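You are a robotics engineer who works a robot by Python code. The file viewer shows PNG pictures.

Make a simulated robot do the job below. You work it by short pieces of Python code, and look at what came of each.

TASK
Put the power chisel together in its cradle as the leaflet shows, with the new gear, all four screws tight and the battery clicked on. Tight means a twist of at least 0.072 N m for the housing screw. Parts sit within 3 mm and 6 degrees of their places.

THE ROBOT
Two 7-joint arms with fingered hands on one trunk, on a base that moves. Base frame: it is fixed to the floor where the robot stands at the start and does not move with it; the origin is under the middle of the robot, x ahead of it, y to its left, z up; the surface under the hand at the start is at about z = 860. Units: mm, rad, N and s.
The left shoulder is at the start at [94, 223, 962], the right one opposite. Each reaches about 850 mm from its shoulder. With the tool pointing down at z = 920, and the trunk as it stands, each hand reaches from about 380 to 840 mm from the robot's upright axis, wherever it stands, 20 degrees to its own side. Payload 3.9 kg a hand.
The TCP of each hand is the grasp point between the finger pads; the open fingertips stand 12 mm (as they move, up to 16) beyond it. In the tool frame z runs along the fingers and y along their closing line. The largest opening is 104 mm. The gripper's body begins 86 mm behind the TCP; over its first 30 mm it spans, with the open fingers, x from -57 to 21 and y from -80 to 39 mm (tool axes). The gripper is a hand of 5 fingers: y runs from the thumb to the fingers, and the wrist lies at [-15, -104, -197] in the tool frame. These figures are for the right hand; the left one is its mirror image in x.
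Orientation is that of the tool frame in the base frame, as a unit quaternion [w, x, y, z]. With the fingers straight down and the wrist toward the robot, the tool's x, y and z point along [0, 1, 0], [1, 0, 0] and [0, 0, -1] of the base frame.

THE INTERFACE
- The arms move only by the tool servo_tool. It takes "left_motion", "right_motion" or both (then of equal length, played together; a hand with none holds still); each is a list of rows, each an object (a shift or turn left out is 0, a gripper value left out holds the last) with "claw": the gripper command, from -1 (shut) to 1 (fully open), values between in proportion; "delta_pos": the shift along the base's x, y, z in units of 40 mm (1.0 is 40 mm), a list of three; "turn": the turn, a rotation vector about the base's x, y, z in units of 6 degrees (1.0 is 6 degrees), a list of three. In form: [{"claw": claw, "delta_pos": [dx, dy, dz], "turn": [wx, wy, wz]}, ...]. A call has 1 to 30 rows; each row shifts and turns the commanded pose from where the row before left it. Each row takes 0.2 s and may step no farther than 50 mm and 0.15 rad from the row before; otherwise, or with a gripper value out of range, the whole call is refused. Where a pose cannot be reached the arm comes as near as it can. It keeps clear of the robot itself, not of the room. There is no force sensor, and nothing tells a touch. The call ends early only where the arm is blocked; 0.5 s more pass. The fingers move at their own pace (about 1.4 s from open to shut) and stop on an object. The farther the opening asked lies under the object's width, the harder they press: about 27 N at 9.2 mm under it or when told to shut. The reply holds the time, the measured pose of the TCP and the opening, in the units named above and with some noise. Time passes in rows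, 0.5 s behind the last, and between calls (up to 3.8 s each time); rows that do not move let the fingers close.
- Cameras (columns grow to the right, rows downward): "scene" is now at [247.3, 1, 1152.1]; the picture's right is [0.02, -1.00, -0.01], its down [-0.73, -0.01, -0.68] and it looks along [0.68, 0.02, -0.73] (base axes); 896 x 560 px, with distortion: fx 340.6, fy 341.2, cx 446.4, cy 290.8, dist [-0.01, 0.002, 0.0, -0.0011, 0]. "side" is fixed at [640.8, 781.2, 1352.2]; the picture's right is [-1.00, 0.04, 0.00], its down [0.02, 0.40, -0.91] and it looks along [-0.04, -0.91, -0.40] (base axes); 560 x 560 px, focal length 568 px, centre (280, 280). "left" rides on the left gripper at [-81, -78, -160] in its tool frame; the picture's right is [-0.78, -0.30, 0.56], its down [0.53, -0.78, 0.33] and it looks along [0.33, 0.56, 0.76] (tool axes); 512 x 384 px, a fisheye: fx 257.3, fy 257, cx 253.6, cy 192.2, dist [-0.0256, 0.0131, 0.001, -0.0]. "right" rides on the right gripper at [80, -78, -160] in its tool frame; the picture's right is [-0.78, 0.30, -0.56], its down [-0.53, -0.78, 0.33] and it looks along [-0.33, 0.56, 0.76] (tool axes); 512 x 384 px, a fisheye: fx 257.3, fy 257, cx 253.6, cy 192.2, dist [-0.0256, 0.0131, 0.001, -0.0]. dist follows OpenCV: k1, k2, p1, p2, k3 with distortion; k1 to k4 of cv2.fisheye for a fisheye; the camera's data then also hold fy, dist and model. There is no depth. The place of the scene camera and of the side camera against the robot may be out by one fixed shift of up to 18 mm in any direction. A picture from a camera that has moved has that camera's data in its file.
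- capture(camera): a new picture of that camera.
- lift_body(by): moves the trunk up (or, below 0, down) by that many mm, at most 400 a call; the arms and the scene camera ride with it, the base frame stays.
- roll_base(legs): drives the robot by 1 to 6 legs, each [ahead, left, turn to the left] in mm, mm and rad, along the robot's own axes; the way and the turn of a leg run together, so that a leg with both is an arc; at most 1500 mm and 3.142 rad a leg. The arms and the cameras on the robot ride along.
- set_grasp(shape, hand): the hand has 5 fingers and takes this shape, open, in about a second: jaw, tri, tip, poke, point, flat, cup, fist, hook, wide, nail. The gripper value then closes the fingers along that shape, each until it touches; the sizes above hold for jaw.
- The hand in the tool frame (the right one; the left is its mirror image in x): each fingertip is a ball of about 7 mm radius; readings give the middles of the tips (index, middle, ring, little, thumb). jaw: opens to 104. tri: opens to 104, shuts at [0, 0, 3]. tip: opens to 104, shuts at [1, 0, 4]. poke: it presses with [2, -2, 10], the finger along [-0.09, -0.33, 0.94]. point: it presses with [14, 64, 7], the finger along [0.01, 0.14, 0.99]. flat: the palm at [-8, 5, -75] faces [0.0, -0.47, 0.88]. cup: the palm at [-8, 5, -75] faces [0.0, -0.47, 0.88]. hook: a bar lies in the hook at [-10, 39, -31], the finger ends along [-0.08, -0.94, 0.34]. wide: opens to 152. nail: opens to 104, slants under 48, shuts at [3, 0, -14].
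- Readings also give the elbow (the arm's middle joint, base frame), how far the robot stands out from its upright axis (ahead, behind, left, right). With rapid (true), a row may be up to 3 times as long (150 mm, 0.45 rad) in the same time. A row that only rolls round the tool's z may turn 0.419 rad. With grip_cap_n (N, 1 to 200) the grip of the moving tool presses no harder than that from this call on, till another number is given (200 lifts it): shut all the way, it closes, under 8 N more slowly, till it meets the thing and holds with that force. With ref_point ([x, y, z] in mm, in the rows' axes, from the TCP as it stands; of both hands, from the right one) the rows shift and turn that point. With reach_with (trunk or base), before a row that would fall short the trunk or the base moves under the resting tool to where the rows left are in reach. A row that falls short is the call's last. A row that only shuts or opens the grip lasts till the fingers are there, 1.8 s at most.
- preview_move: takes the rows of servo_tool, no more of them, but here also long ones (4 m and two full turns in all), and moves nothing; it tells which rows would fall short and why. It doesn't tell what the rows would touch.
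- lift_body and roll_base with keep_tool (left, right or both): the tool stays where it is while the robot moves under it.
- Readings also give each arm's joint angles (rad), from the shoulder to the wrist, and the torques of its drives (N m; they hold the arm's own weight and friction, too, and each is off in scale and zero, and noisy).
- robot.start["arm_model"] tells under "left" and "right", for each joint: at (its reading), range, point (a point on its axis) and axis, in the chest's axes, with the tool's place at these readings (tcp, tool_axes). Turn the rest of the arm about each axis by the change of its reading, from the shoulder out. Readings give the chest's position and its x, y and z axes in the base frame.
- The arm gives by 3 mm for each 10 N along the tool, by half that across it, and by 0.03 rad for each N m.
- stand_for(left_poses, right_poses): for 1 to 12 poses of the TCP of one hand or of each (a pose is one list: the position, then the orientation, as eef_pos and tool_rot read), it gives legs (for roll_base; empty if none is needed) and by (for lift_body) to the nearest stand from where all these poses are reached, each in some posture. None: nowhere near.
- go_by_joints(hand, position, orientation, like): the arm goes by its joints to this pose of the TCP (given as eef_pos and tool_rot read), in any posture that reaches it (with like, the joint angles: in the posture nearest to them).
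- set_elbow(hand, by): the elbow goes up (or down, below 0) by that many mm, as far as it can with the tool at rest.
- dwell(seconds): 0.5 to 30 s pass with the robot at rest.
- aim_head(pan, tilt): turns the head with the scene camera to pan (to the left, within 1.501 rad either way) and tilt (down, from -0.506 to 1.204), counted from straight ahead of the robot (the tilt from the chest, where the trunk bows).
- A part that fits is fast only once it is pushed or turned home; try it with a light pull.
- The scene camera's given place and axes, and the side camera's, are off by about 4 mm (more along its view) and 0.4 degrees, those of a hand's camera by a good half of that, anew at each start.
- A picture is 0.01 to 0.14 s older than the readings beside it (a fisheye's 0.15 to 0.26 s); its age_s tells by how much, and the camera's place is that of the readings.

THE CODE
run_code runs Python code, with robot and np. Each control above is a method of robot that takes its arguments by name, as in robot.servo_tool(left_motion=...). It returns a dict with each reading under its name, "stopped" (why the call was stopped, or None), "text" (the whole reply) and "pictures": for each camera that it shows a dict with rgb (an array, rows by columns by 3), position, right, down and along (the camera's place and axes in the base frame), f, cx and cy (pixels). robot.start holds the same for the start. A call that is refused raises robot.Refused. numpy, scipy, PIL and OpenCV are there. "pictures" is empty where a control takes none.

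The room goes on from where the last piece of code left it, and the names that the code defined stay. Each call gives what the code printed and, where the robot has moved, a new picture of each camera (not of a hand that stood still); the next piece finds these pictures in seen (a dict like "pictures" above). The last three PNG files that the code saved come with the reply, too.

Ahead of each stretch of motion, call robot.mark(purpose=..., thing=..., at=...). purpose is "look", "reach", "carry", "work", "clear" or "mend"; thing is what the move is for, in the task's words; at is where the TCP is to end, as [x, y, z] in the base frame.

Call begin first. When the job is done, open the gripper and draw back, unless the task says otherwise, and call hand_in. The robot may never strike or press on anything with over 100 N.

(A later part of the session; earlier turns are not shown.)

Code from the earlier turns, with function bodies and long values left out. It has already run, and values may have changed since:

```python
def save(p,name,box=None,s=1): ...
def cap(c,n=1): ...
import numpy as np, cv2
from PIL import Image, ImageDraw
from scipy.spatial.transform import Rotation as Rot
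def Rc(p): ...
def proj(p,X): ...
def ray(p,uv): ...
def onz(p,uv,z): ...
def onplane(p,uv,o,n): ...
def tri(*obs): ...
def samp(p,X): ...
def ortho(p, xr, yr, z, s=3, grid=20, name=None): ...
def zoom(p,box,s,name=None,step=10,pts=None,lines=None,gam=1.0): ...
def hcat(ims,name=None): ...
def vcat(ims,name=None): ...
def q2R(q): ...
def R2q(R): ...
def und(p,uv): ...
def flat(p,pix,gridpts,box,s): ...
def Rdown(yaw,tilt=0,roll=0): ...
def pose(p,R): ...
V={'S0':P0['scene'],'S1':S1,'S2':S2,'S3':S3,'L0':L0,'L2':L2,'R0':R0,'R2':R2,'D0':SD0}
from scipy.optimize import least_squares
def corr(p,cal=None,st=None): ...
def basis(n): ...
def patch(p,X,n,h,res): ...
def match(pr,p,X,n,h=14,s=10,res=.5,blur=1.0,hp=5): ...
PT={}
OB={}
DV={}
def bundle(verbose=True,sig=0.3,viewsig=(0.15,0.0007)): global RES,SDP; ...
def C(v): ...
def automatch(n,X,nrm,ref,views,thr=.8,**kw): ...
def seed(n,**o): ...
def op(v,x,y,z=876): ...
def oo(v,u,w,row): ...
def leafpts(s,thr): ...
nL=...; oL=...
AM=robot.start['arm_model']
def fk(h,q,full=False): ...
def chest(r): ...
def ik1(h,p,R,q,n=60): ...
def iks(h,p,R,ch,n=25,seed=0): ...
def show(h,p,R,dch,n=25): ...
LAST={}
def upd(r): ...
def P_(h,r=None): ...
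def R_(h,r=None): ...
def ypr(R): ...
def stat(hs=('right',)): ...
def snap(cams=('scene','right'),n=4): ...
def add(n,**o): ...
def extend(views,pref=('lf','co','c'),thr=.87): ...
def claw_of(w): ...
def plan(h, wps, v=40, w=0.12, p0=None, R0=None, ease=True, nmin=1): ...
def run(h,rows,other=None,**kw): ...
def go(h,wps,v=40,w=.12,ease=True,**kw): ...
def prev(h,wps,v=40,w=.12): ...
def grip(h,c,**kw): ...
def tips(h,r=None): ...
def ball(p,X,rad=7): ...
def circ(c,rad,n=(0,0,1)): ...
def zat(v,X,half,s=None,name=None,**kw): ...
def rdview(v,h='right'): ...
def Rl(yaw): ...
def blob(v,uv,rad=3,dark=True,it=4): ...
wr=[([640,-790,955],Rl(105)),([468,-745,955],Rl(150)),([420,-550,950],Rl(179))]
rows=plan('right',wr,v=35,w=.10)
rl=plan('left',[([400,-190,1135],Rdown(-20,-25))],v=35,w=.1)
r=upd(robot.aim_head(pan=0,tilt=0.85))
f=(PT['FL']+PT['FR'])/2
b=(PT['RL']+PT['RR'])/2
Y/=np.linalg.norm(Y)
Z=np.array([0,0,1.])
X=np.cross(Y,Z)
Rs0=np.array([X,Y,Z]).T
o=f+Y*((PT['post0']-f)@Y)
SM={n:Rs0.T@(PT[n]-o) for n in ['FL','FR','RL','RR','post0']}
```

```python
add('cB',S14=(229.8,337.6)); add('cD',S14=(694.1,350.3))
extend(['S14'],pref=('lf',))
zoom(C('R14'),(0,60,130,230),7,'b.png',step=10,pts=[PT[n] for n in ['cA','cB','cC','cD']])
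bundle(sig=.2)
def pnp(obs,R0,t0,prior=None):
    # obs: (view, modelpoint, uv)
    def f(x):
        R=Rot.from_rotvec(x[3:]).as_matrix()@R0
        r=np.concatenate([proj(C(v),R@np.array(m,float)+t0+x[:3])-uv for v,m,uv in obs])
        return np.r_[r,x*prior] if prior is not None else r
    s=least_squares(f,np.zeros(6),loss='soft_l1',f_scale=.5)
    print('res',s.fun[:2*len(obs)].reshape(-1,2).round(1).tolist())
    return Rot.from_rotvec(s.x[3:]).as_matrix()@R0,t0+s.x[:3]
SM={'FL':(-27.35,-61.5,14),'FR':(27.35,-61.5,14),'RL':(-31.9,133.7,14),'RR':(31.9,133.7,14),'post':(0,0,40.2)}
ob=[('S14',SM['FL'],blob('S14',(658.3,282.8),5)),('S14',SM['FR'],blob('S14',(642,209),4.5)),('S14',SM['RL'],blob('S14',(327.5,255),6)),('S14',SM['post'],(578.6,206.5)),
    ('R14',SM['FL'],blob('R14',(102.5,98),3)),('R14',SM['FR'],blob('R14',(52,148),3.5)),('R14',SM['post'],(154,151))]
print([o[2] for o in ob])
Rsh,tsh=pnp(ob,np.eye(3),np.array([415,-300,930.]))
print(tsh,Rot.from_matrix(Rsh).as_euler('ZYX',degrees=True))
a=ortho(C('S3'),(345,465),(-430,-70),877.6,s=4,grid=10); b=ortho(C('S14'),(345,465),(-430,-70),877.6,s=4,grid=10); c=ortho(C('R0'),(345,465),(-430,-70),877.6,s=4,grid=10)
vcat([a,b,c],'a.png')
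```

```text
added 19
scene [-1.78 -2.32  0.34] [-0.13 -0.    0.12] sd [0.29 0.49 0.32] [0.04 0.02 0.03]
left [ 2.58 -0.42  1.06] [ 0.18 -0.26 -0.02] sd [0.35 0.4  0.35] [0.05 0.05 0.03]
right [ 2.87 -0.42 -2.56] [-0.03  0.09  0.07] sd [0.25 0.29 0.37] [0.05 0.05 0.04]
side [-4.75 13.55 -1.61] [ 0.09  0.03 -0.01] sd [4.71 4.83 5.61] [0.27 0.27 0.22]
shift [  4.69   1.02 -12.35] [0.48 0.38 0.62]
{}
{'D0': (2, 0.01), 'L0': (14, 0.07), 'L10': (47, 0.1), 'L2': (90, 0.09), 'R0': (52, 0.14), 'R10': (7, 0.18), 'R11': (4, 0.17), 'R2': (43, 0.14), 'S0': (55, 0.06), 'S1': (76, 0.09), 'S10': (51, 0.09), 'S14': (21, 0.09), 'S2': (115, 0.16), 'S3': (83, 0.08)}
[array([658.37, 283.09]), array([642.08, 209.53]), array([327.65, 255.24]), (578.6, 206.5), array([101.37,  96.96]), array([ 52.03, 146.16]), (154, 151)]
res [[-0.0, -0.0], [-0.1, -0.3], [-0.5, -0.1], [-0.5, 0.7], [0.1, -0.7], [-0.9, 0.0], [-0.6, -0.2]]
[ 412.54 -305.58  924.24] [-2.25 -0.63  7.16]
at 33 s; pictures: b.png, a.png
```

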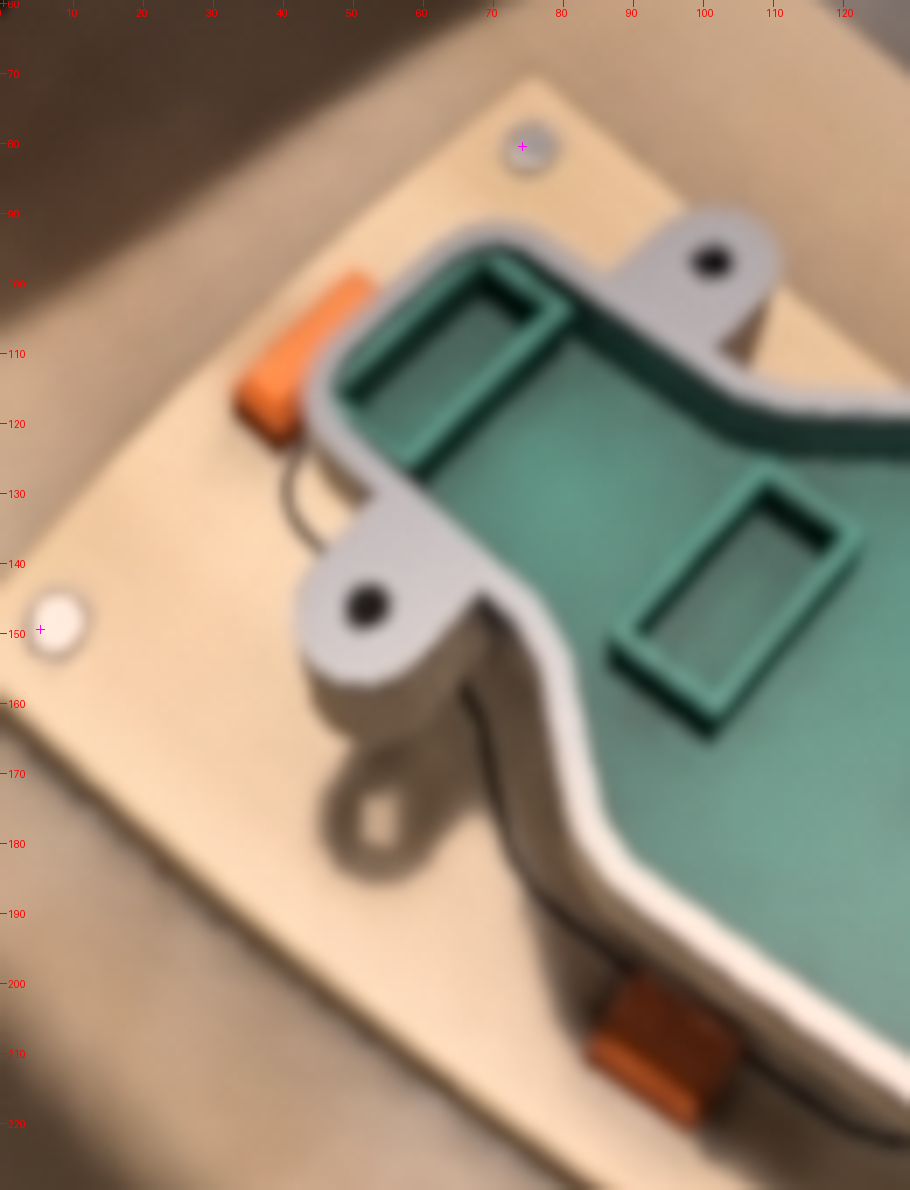

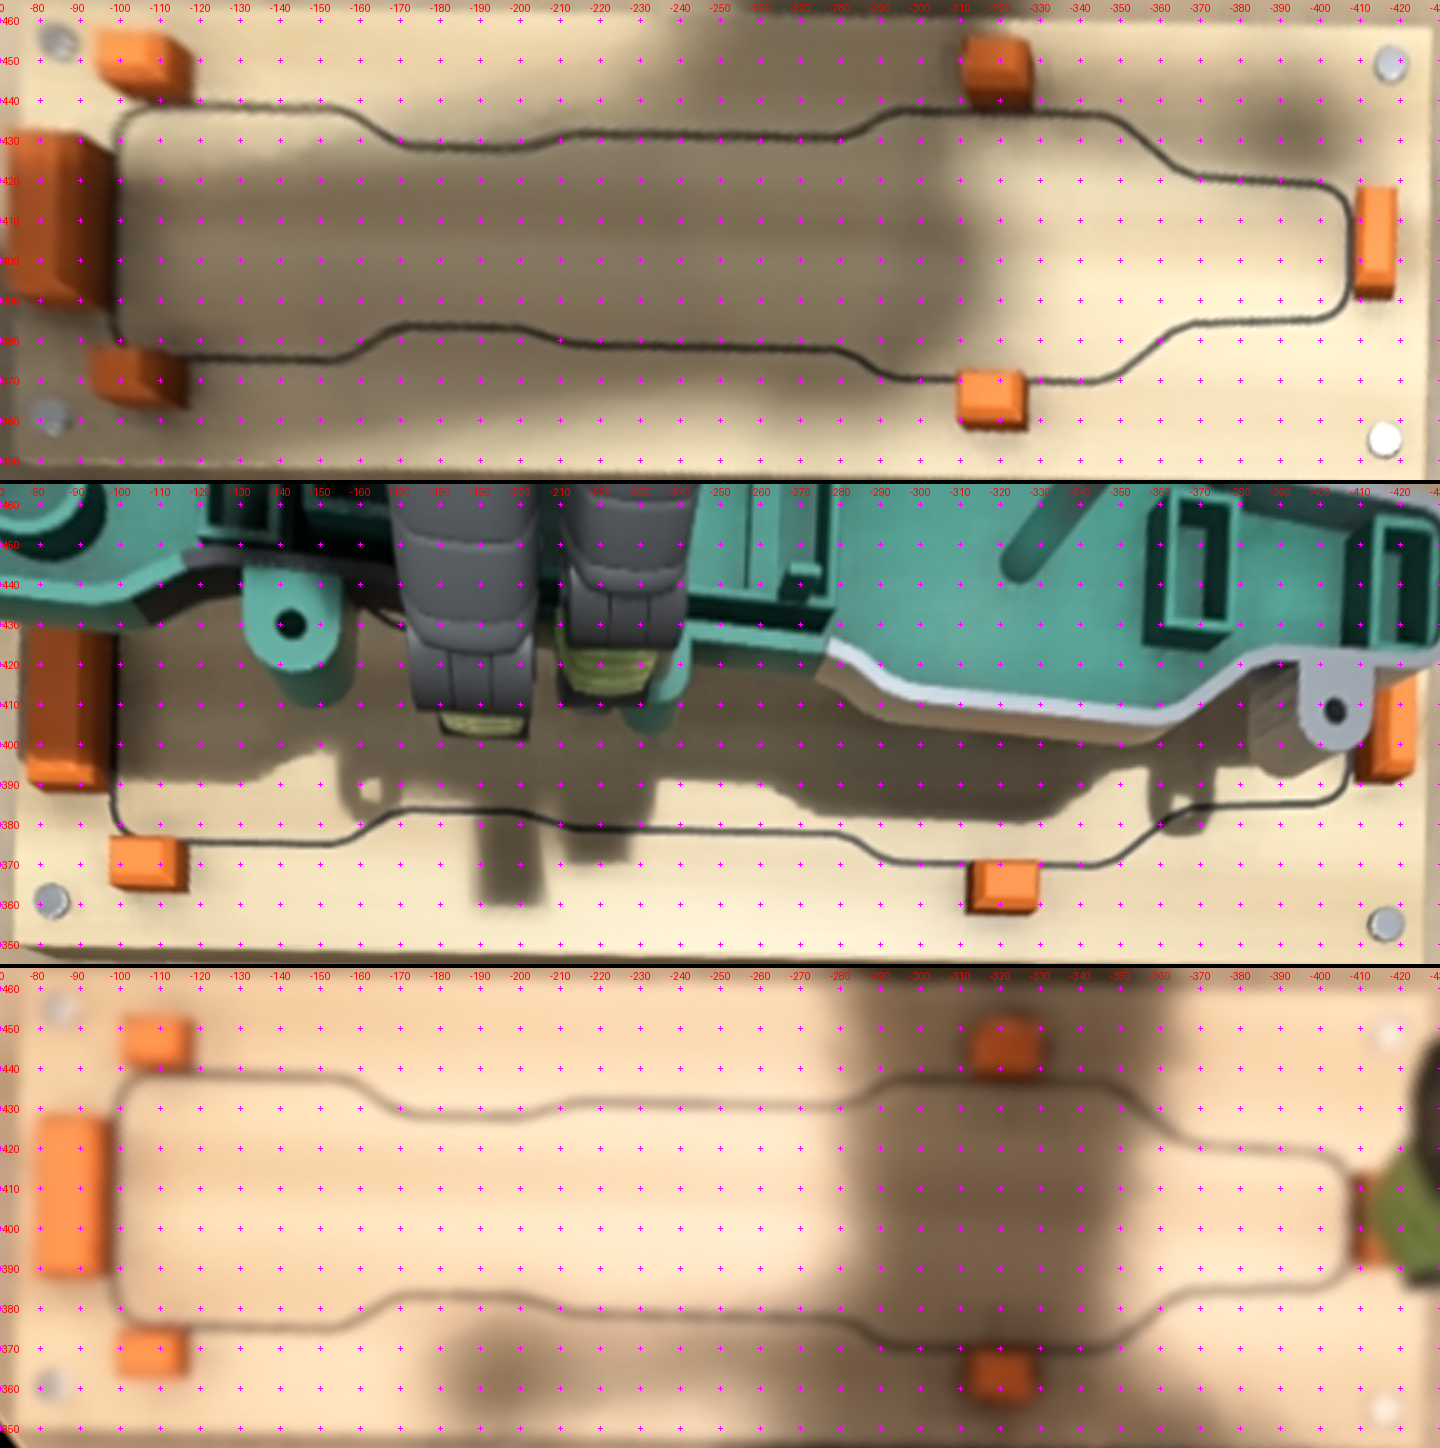

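```python
add('cC',R14=(8,148.7)); add('cD',R14=(75,80.3))
bundle(verbose=False,sig=.2); print({k:round(float(v),2) for k,v in RES.items() if k[1] in('R14',)},DV['R14']*[1,1,1,57,57,57])
Rsh,tsh=pnp(ob,np.eye(3),np.array([415,-300,930.])); print(tsh,Rot.from_matrix(Rsh).as_euler('ZYX',degrees=True))
def Rz(a): return Rot.from_euler('z',a,degrees=True).as_matrix()
Rcr=Rz(-1.05); tcr=np.array([403.5,-318.9,877.8])
def hand_for(Ro,to,Rt,tt,v=None,h='right'):
    Ph,Rh=(V[v][h+'_P'],V[v][h+'_R']) if v else (P_(h),R_(h))
    D=Rt@Ro.T; return tt+D@(Ph-to), D@Rh
p,R=hand_for(Rsh,tsh,Rcr,tcr+[0,0,18]); print(p,ypr(R))
go('right',[(p,R)],v=14,w=.04); stat(); snap()
```

```text
{('cC', 'R14'): 1.39, ('cD', 'R14'): 0.01} [-0.03  0.01 -0.05  0.    0.02  0.  ]
res [[-0.1, -0.4], [-0.5, -0.3], [0.3, -0.2], [-0.2, 0.6], [0.5, -0.7], [-0.1, 0.1], [-0.2, -0.5]]
[ 412.29 -305.64  924.09] [-2.09 -0.45  7.33]
[ 407.1  -225.25  908.15] [179.82  -0.74  -1.2 ]
rows 5 err [-0.6   0.45  2.85] [-0.06  0.07  0.18]
right t 35.8 [ 406.5 -224.8  911. ] yaw/pitch/roll [-179.99   -0.81   -1.13] open 44.5 q [ 2.05  0.19 -1.33  1.66  2.46 -1.78 -1.46] elbow [479.7, -508.2, 1029.1]
views ['S15', 'R15']
at 36 s; pictures: scene, right, side
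```

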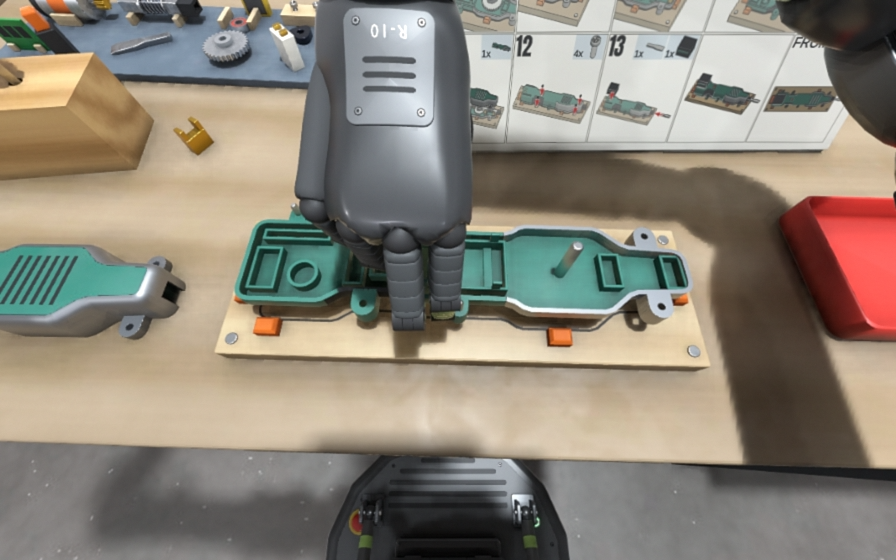

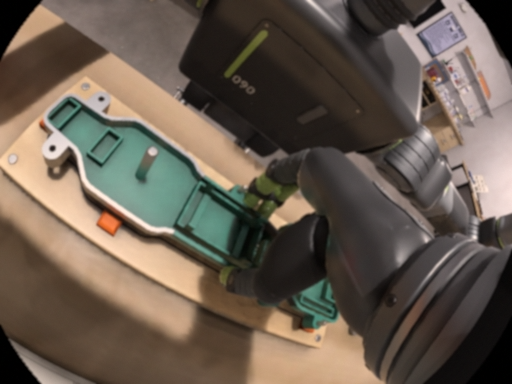

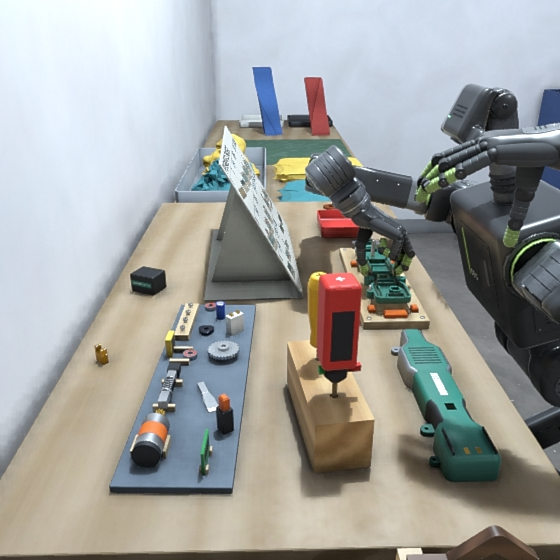

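```python
def mosaic(items,half=10,s=12,name='a.png',cols=5,**kw):
    ims=[]
    for it in items:
        v,X=it[:2]; p=C(v); uv=proj(p,np.array(X,float)) if len(X)==3 else X
        im=zoom(p,(uv[0]-half,uv[1]-half,uv[0]+half,uv[1]+half),s,step=5,pts=[X] if len(X)==3 else None,**kw); 
        ImageDraw.Draw(im).text((im.width-110,im.height-14),'%s %.1f %.1f'%(v,uv[0],uv[1]),fill=(255,255,0)); ims.append(im)
    vcat([hcat(ims[i:i+cols]) for i in range(0,len(ims),cols)],name)
def carry_pose(Ro,to,v0,v1,h='right'):
    D=V[v1][h+'_R']@V[v0][h+'_R'].T; return D@Ro, V[v1][h+'_P']+D@(to-V[v0][h+'_P'])
R1,t1=carry_pose(Rsh,tsh,'S14','S15')
W={n:R1@np.array(m)+t1 for n,m in SM.items()}
mosaic([('S15',W[n]) for n in ['FL','FR','RL','post']]+[('S15',PT[n]) for n in ['cB','cC','cD']]+[('R15',W[n]) for n in ['FL','FR','post']]+[('R15',PT[n]) for n in ['cA','cC','cD']],s=13)
```

```text
at 36 s; pictures: a.png
```

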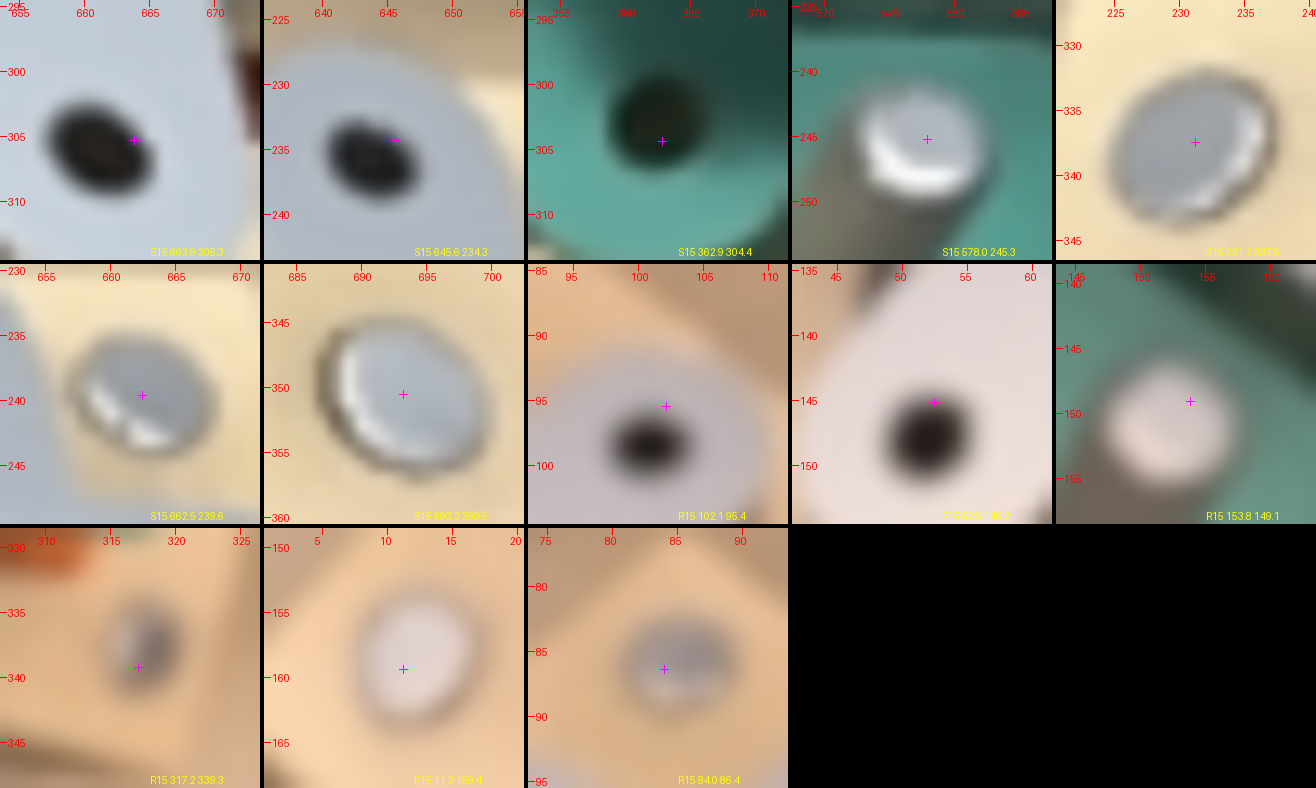

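```python
add('cB',S15=(230.9,337.7)); add('cC',S15=(662.5,239.5)); add('cD',S15=(693.4,350.5))
add('cA',R15=(317.7,337.7)); add('cC',R15=(12.4,158.4)); add('cD',R15=(85.3,85.9))
extend(['S15'],pref=('lf',))
bundle(sig=.2); print({k:round(float(v),2) for k,v in RES.items() if k[1] in('R14','R15','R11','R10')})
ob=[('S15',SM['FL'],(661.2,306)),('S15',SM['FR'],(643.9,236)),('S15',SM['RL'],(362.5,303.0)),('S15',SM['post'],(577.6,245.2)),
    ('R15',SM['FL'],(100.8,98.5)),('R15',SM['FR'],(52.1,147.8)),('R15',SM['post'],(152.4,150.7))]
Rsh,tsh=pnp(ob,R1,t1); print(tsh,Rot.from_matrix(Rsh).as_euler('ZYX',degrees=True))
for n in ['cA','cB','cC','cD']+['co%d'%i for i in range(10)]: print(n,PT[n])
```

```text
added 18
scene [-1.82 -2.55  0.3 ] [-0.12  0.01  0.12] sd [0.28 0.41 0.29] [0.04 0.02 0.02]
left [2.38 0.27 0.11] [ 0.21 -0.26 -0.03] sd [0.33 0.36 0.27] [0.05 0.05 0.03]
right [ 2.81 -0.23 -3.79] [0.01 0.11 0.07] sd [0.25 0.26 0.21] [0.05 0.05 0.03]
side [-3.5  13.15 -1.66] [ 0.08  0.02 -0.01] sd [4.7  4.82 5.56] [0.27 0.27 0.22]
shift [  3.39   1.24 -11.94] [0.35 0.32 0.51]
{}
{'D0': (2, 0.01), 'L0': (14, 0.07), 'L10': (47, 0.1), 'L2': (90, 0.09), 'R0': (52, 0.15), 'R10': (7, 0.18), 'R11': (4, 0.22), 'R14': (2, 0.6), 'R15': (3, 0.25), 'R2': (43, 0.15), 'S0': (55, 0.06), 'S1': (76, 0.09), 'S10': (51, 0.09), 'S14': (21, 0.06), 'S15': (21, 0.06), 'S2': (115, 0.16), 'S3': (83, 0.08)}
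{('FL', 'R10'): 0.07, ('FR', 'R10'): 0.14, ('RR', 'R10'): 0.19, ('post0', 'R10'): 0.33, ('t10i', 'R10'): 0.2, ('t10m', 'R10'): 0.12, ('t10r', 'R10'): 0.18, ('FL', 'R11'): 0.23, ('FR', 'R11'): 0.21, ('RL', 'R11'): 0.12, ('post0', 'R11'): 0.36, ('cC', 'R14'): 0.56, ('cD', 'R14'): 0.65, ('cA', 'R15'): 0.29, ('cC', 'R15'): 0.11, ('cD', 'R15'): 0.25}
res [[-0.1, -0.5], [-0.7, -0.4], [1.2, -0.2], [0.1, 0.4], [0.7, -0.3], [0.8, 0.0], [-0.3, -0.2]]
[ 403.78 -318.49  896.59] [-0.83  0.19  0.95]
cA [453.61 -84.22 878.29]
cB [359.64 -82.54 878.56]
cC [ 447.46 -417.12  878.63]
cD [ 353.77 -415.74  878.6 ]
co0 [ 433.21 -104.19  880.5 ]
co1 [ 374.49 -104.68  880.24]
co2 [ 430.12 -163.87  877.88]
co3 [ 378.31 -161.51  877.87]
co4 [ 433.83 -289.43  878.36]
co5 [ 372.18 -289.71  877.8 ]
co6 [ 430.25 -353.44  877.7 ]
co7 [ 373.18 -353.47  878.54]
co8 [ 415.76 -401.22  878.89]
co9 [ 385.98 -401.24  878.78]
at 36 s; pictures: none, as the robot has not moved
```

```python
f=(PT['FL']+PT['FR'])/2; b=(PT['RL']+PT['RR'])/2; Y=(b-f); Y[2]=0; Y/=np.linalg.norm(Y); X=np.cross(Y,Z)
Rs0=np.array([X,Y,Z]).T; o=f+Y*((PT['post0']-f)@Y); o[2]=860
print({n:Rs0.T@(PT[n]-o) for n in ['FL','FR','RL','RR','post0']})
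tcr=np.array([402.4,-318.9,878.0])
p,R=hand_for(Rsh,tsh,Rcr,tcr); print(p,ypr(R))
go('right',[(p+[0,0,15],R),(p+[0,0,-0.5],)],v=[2.5,5],w=.02,ease=False); stat(); snap()
```

```text
{'FL': array([-27.46, -61.85,  13.92]), 'FR': array([ 27.46, -61.75,  13.84]), 'RL': array([-31.96, 134.62,  13.62]), 'RR': array([ 31.96, 134.  ,  13.58]), 'post0': array([-0.31, -0.  , 40.06])}
[ 405.43 -225.    890.86] [179.78  -0.63  -0.18]
rows 6 err [ 0.87 -0.4   1.54] [ 0.06  0.26 -0.26]
right t 37.3 [ 406.3 -225.4  891.9] yaw/pitch/roll [179.52  -0.89  -0.24] open 45.2 q [ 2.02  0.19 -1.35  1.68  2.42 -1.76 -1.46] elbow [481.8, -509.7, 1014.4]
views ['S16', 'R16']
at 37 s; pictures: scene, right, side
```

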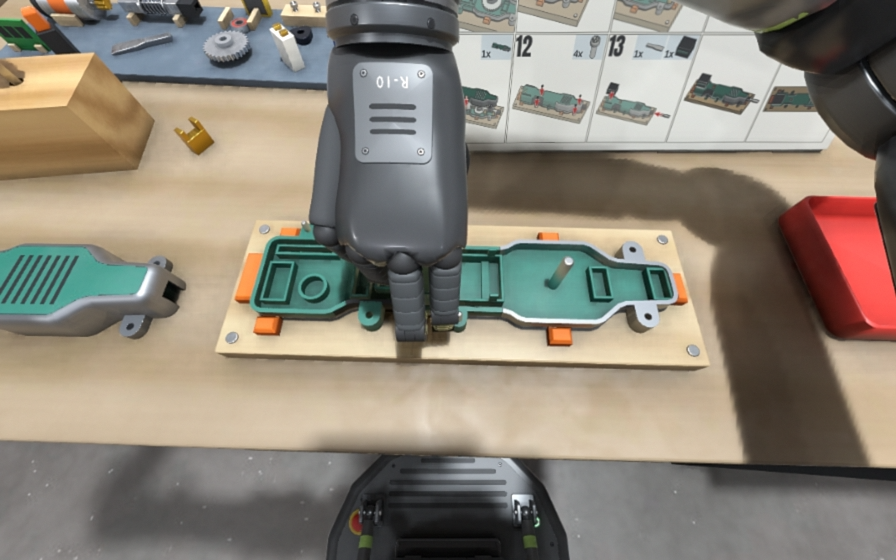

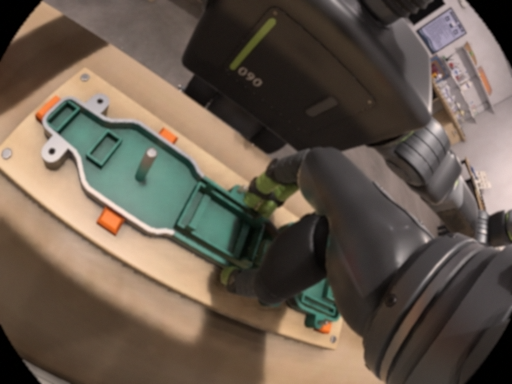

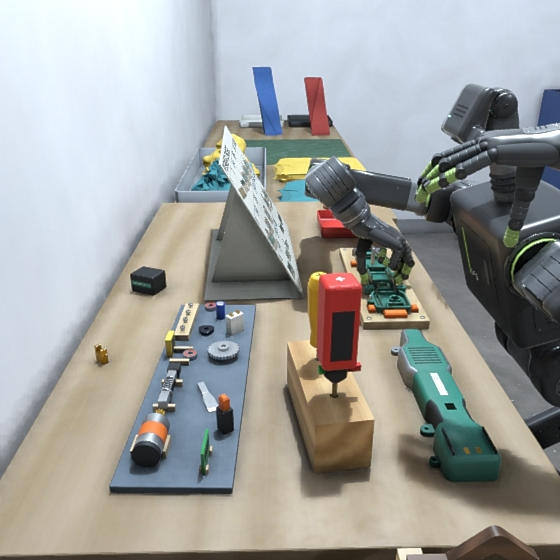

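```python
SM={'FL':(-27.46,-61.8,13.8),'FR':(27.46,-61.8,13.8),'RL':(-31.96,134.3,13.8),'RR':(31.96,134.3,13.8),'post':(0,0,40.0)}
W={n:Rcr@np.array(m)+tcr for n,m in SM.items()}
mosaic([('S16',W[n]) for n in ['FL','FR','RL','post']]+[('S16',PT[n]) for n in ['cA']]+[('R16',W[n]) for n in ['FL','FR','post']]+[('R16',PT[n]) for n in ['cA','cC']],s=13)
zoom(C('S16'),(220,200,720,360),3,'b.png',step=20,gam=.8)
```

```text
at 37 s; pictures: a.png, b.png
```

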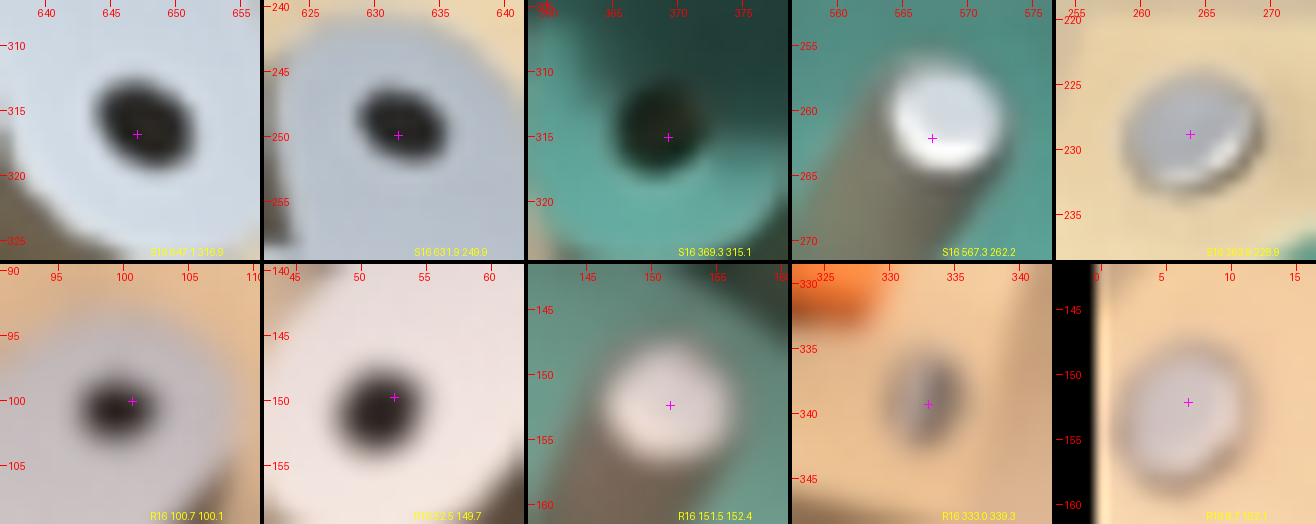

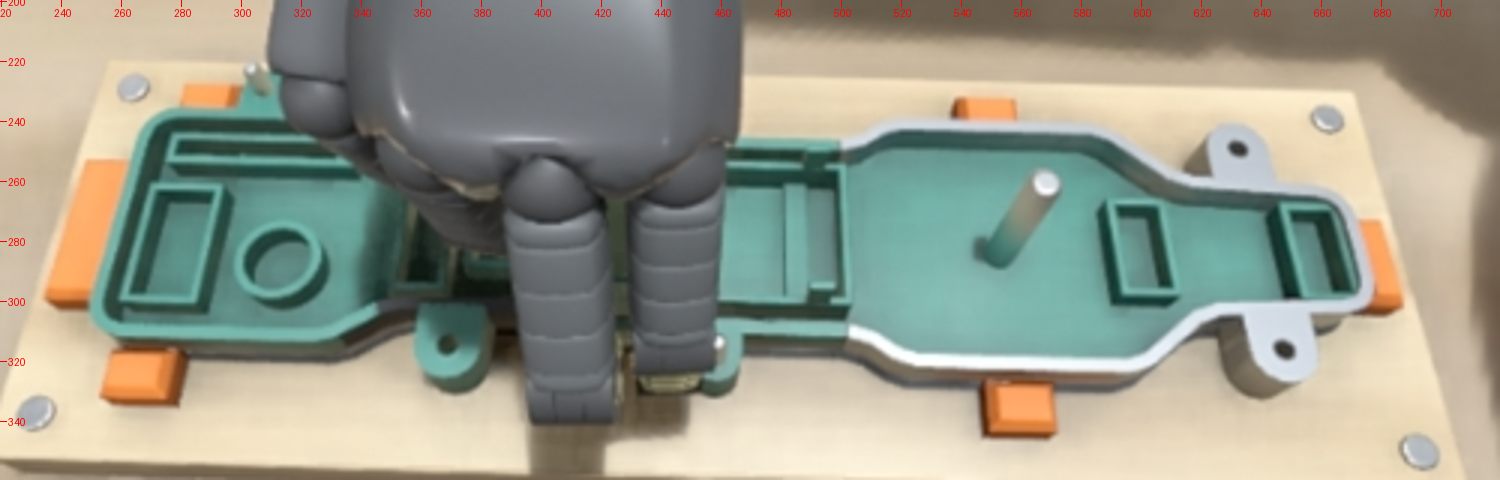

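```python
add('cA',S16=(264,228.6),R16=(332.6,338.7)); add('cC',R16=(6.4,153))
print(tri((C('S0'),(573,217)),(C('L0'),(419.5,108)),(C('R0'),(149,112)),(C('D0'),(255,304.5))))
zm=867
vcat([ortho(C(v),(650,840),(-180,300),zm,s=3,grid=20) for v in ('L0','S0')],'a.png')
vcat([ortho(C(v),(650,840),(-180,300),zm,s=3,grid=20) for v in ('R0','L14')],'b.png')
```

```text
(array([ 651.9, -161.5,  869.1]), [[0.2, -0.8], [-0.2, -1.2], [-1.2, 1.0], [-0.1, 0.4]])
at 37 s; pictures: a.png, b.png
```

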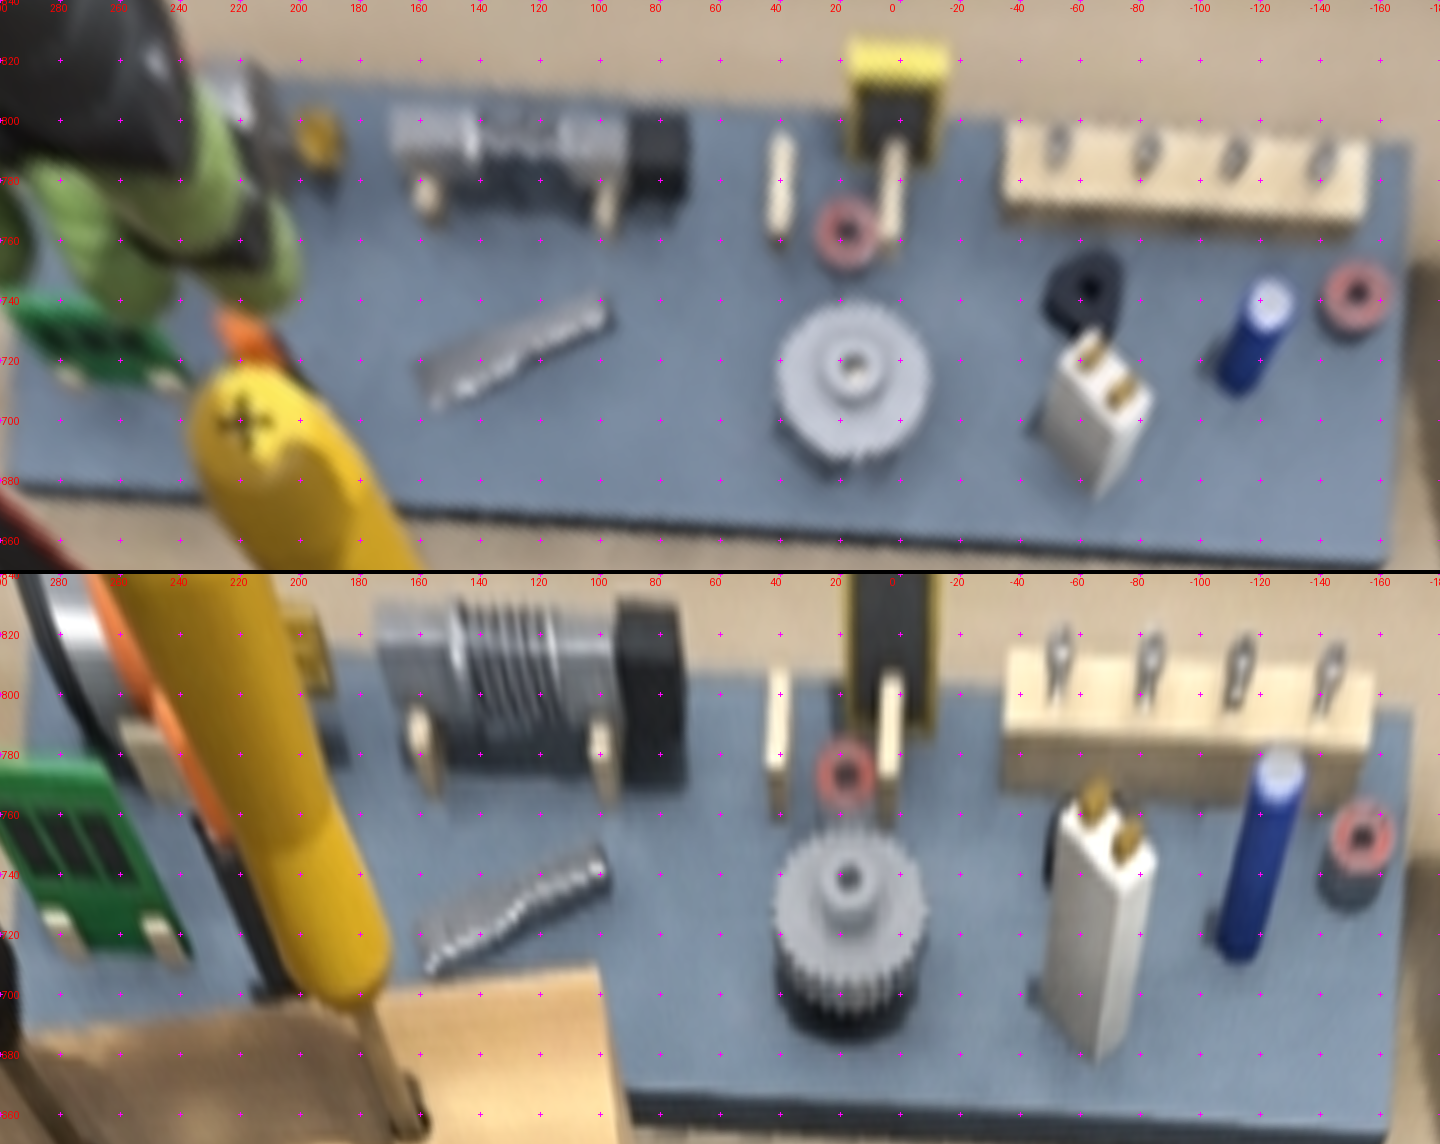

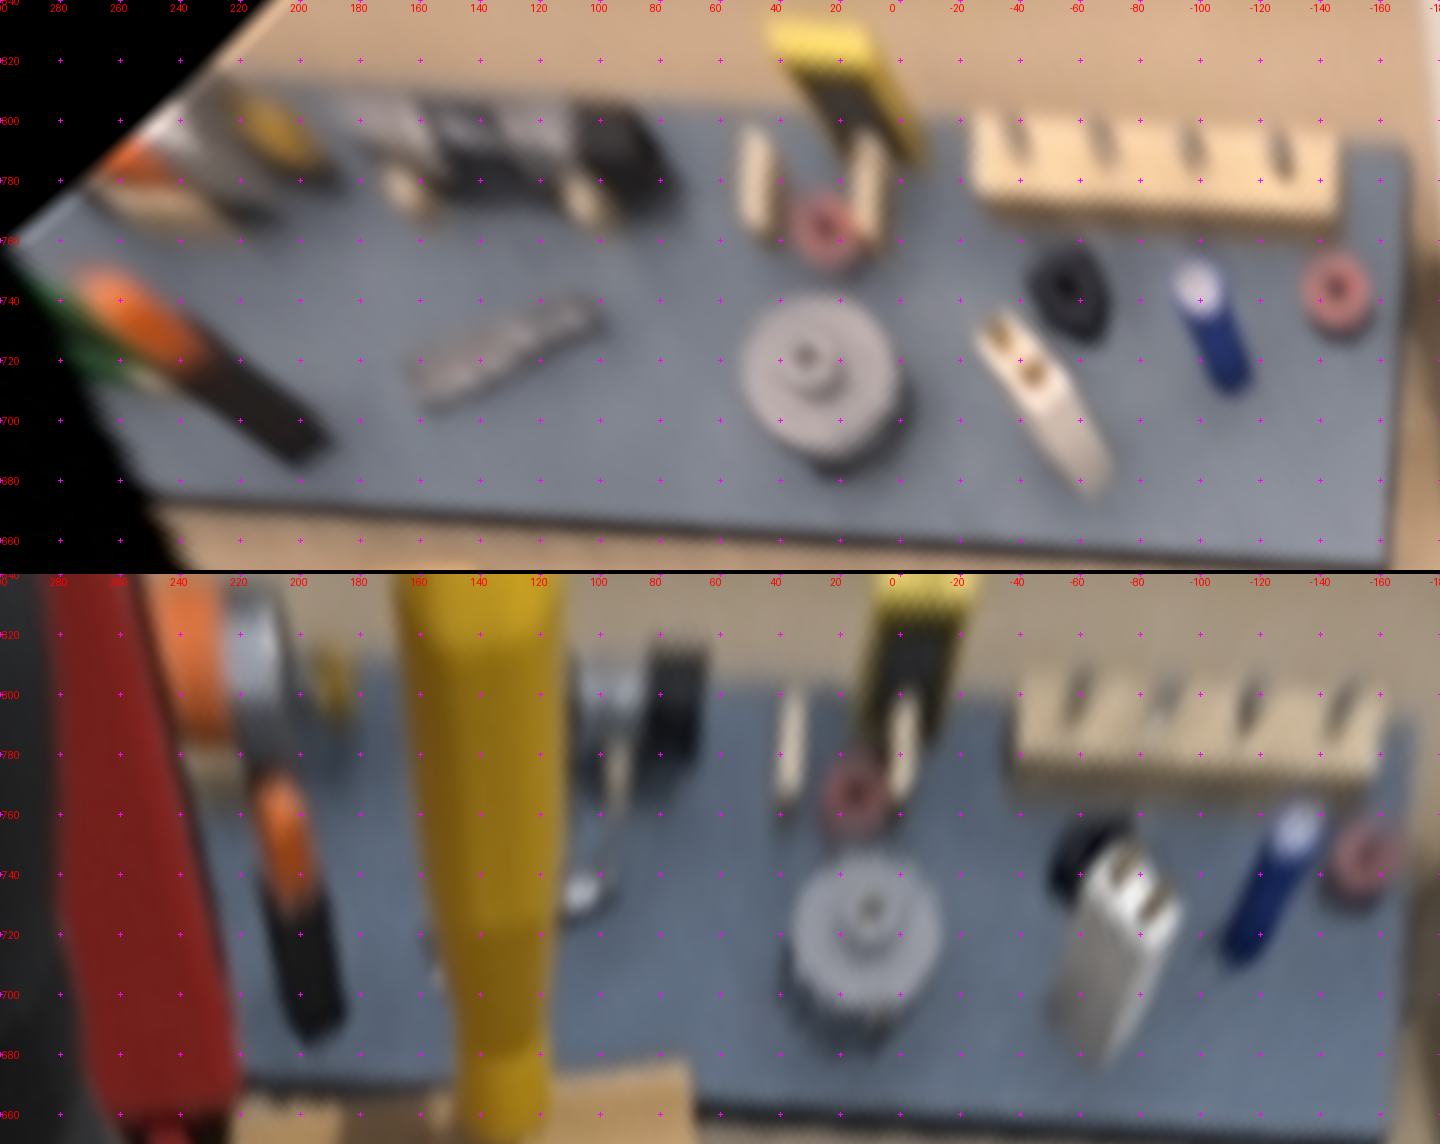

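```python
bundle(verbose=False,sig=.2)
print(V['S16']['position'],LAST['chest position'],LAST['robot x, y, heading'])
print('leaflet BL',onz(C('S2'),(256,269),860),onz(C('S0'),(628,264),860),'stand back-left',onz(C('S0'),(581,184),861),onz(C('L0'),(402,71),861), 'TL',onplane(C('R0'),(250,7),oL,nL))
CH0=chest(LAST); B0=np.array(LAST['robot x, y, heading'][:2]+[0])
def best(h,p,R,base,dz=0,n=6):
    c=CH0[0]-B0+np.array([base[0],base[1],dz]); Rc_=CH0[1]; pc=Rc_.T@(np.array(p,float)-c); Rr=Rc_.T@R
    lo,hi=np.array(AM[h]['range']).T; rg=np.random.default_rng(0); b=None
    for i in range(n):
        q0=rg.uniform([1.4,0.1,-1.8,.6,1.2,-1.8,-1.5],[2.6,1.5,-.6,2.,2.3,-1.3,1.]); q,e=ik1(h,pc,Rr,q0,50)
        if e<2e-3 and q[5]<0:
            m=np.minimum(q-lo,hi-q).min()
            if b is None or m>b[0]: b=(m,q,fk(h,q,True)[2]@Rc_.T+c)
    return b
def mm(b): return ' -- ' if b is None else '%.2f'%b[0]
for base in [(66,-150),(66,-50),(66,50),(66,150),(10,-50),(10,50),(10,150)]:
    s=str(base)
    for p in ([402,-319,925],[405,-240,925],[406,-130,925]):
        s+=' | '+' '.join(mm(best('right',p,Rdown(y),base)) for y in (0,45,90))
    s+=' || '+' '.join(mm(best('right',p,Rdown(y,0,ro),base)) for p,y,ro in [([736,-149,876],0,-18),([707,17,890],30,0),([757,18,876],20,0),([785,215,890],0,0),([785,120,890],0,0)])
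    print(s)
```

```text
[ 284.  -241.6 1128.3] [120.8, -244.0, 975.0] [66.4, -245.9, 0.011]
leaflet BL [ 565.51 -200.72  860.  ] [ 565.1  -210.53  860.  ] stand back-left [ 753.17 -199.91  861.  ] [ 750.23 -201.81  861.  ] TL [ 707.91 -204.39 1122.42]
(66, -150) |  --  0.03 0.26 | 0.03 0.04 0.26 | 0.27 0.19 0.36 || 0.36 0.26 0.08  --   -- 
(66, -50) |  --  0.14 0.38 |  --  0.05 0.29 | 0.04 0.05 0.26 || 0.40 0.56 0.45  --   -- 
(66, 50) | 0.11 0.36 0.30 |  --  0.19 0.42 |  --  0.04 0.28 || 0.39 0.65 0.68  --  0.28
(66, 150) | 0.37 0.57 0.11 | 0.17 0.42 0.26 |  --  0.17 0.41 || 0.48 0.66 0.68 0.30 0.58
(10, -50) | 0.09 0.28 0.49 | 0.07 0.20 0.47 | 0.17 0.21 0.45 || 0.48 0.45 0.25  --   -- 
(10, 50) | 0.23 0.49 0.27 | 0.12 0.33 0.44 | 0.07 0.20 0.46 || 0.50 0.71 0.57  --   -- 
(10, 150) | 0.47 0.61 0.05 | 0.28 0.55 0.22 | 0.11 0.31 0.47 || 0.57 0.71 0.74  --  0.38
at 37 s; pictures: none, as the robot has not moved
```

```python
robot.mark(purpose="clear",thing="lower housing shell",at=[480,-380,990])
r=run('right',[{'delta_pos':[-0.5/40,0,-2/40]},{'claw':claw_of(64)}]); stat()
p=P_('right')
go('right',[(p+[0,0,45],None),([440,-290,975],Rdown(130)),([480,-380,990],Rdown(55))],v=[22,40,40],w=.13); stat()
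snap(('scene','right'),8)
```

```text
right t 39.0 [ 404.6 -225.7  888.7] yaw/pitch/roll [179.52  -0.41  -0.4 ] open 68.2 q [ 2.02  0.19 -1.35  1.69  2.41 -1.75 -1.45] elbow [482.3, -507.6, 1015.9]
rows 21 err [-0.7  0.1 -1.6] [0.36 0.01 0.09]
right t 43.6 [ 479.3 -379.9  988.4] yaw/pitch/roll [55.09 -0.29  0.21] open 63.0 q [ 2.57  1.01 -1.58  2.09  2.06 -1.24  0.23] elbow [306.3, -734.7, 1082.0]
views ['S17', 'R17']
at 44 s; pictures: scene, right, side
```

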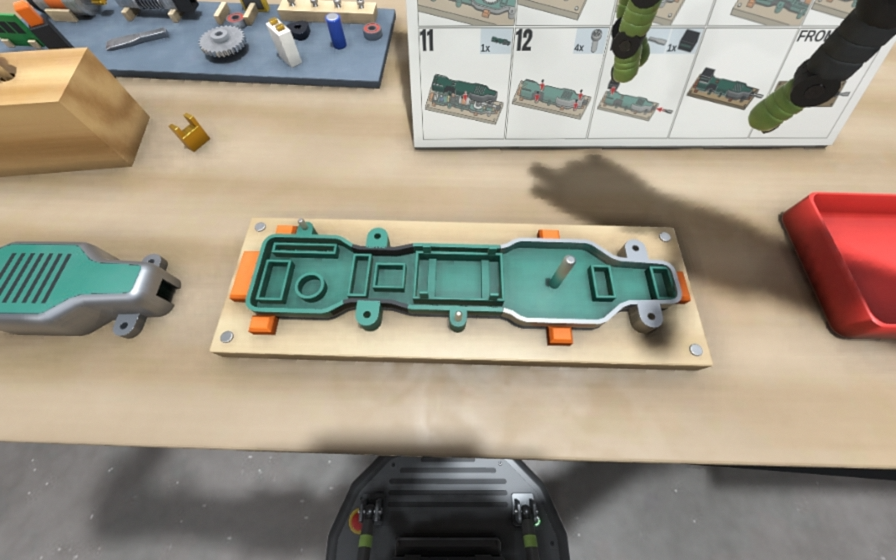

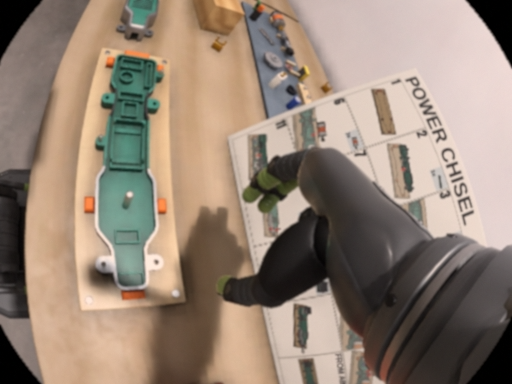

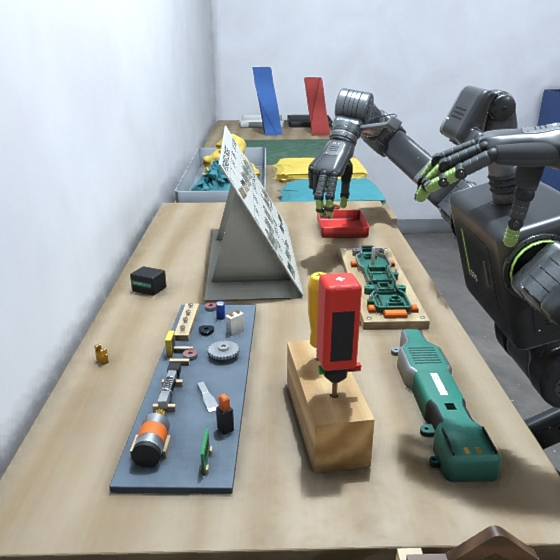

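```python
W={n:Rcr@np.array(m)+tcr for n,m in SM.items()}
mosaic([(v,W[n]) for v in('S17','R17') for n in ['FL','FR','RL','RR','post']]+[(v,PT[n]) for v in('S17','R17') for n in ['cA','cB','cC','cD']],s=13)
zoom(C('S17'),(235,210,480,345),6,'b.png',step=10,gam=.75)
zoom(C('S17'),(450,210,700,345),6,'c.png',step=10,gam=.75)
```

```text
at 44 s; pictures: a.png, b.png, c.png
```

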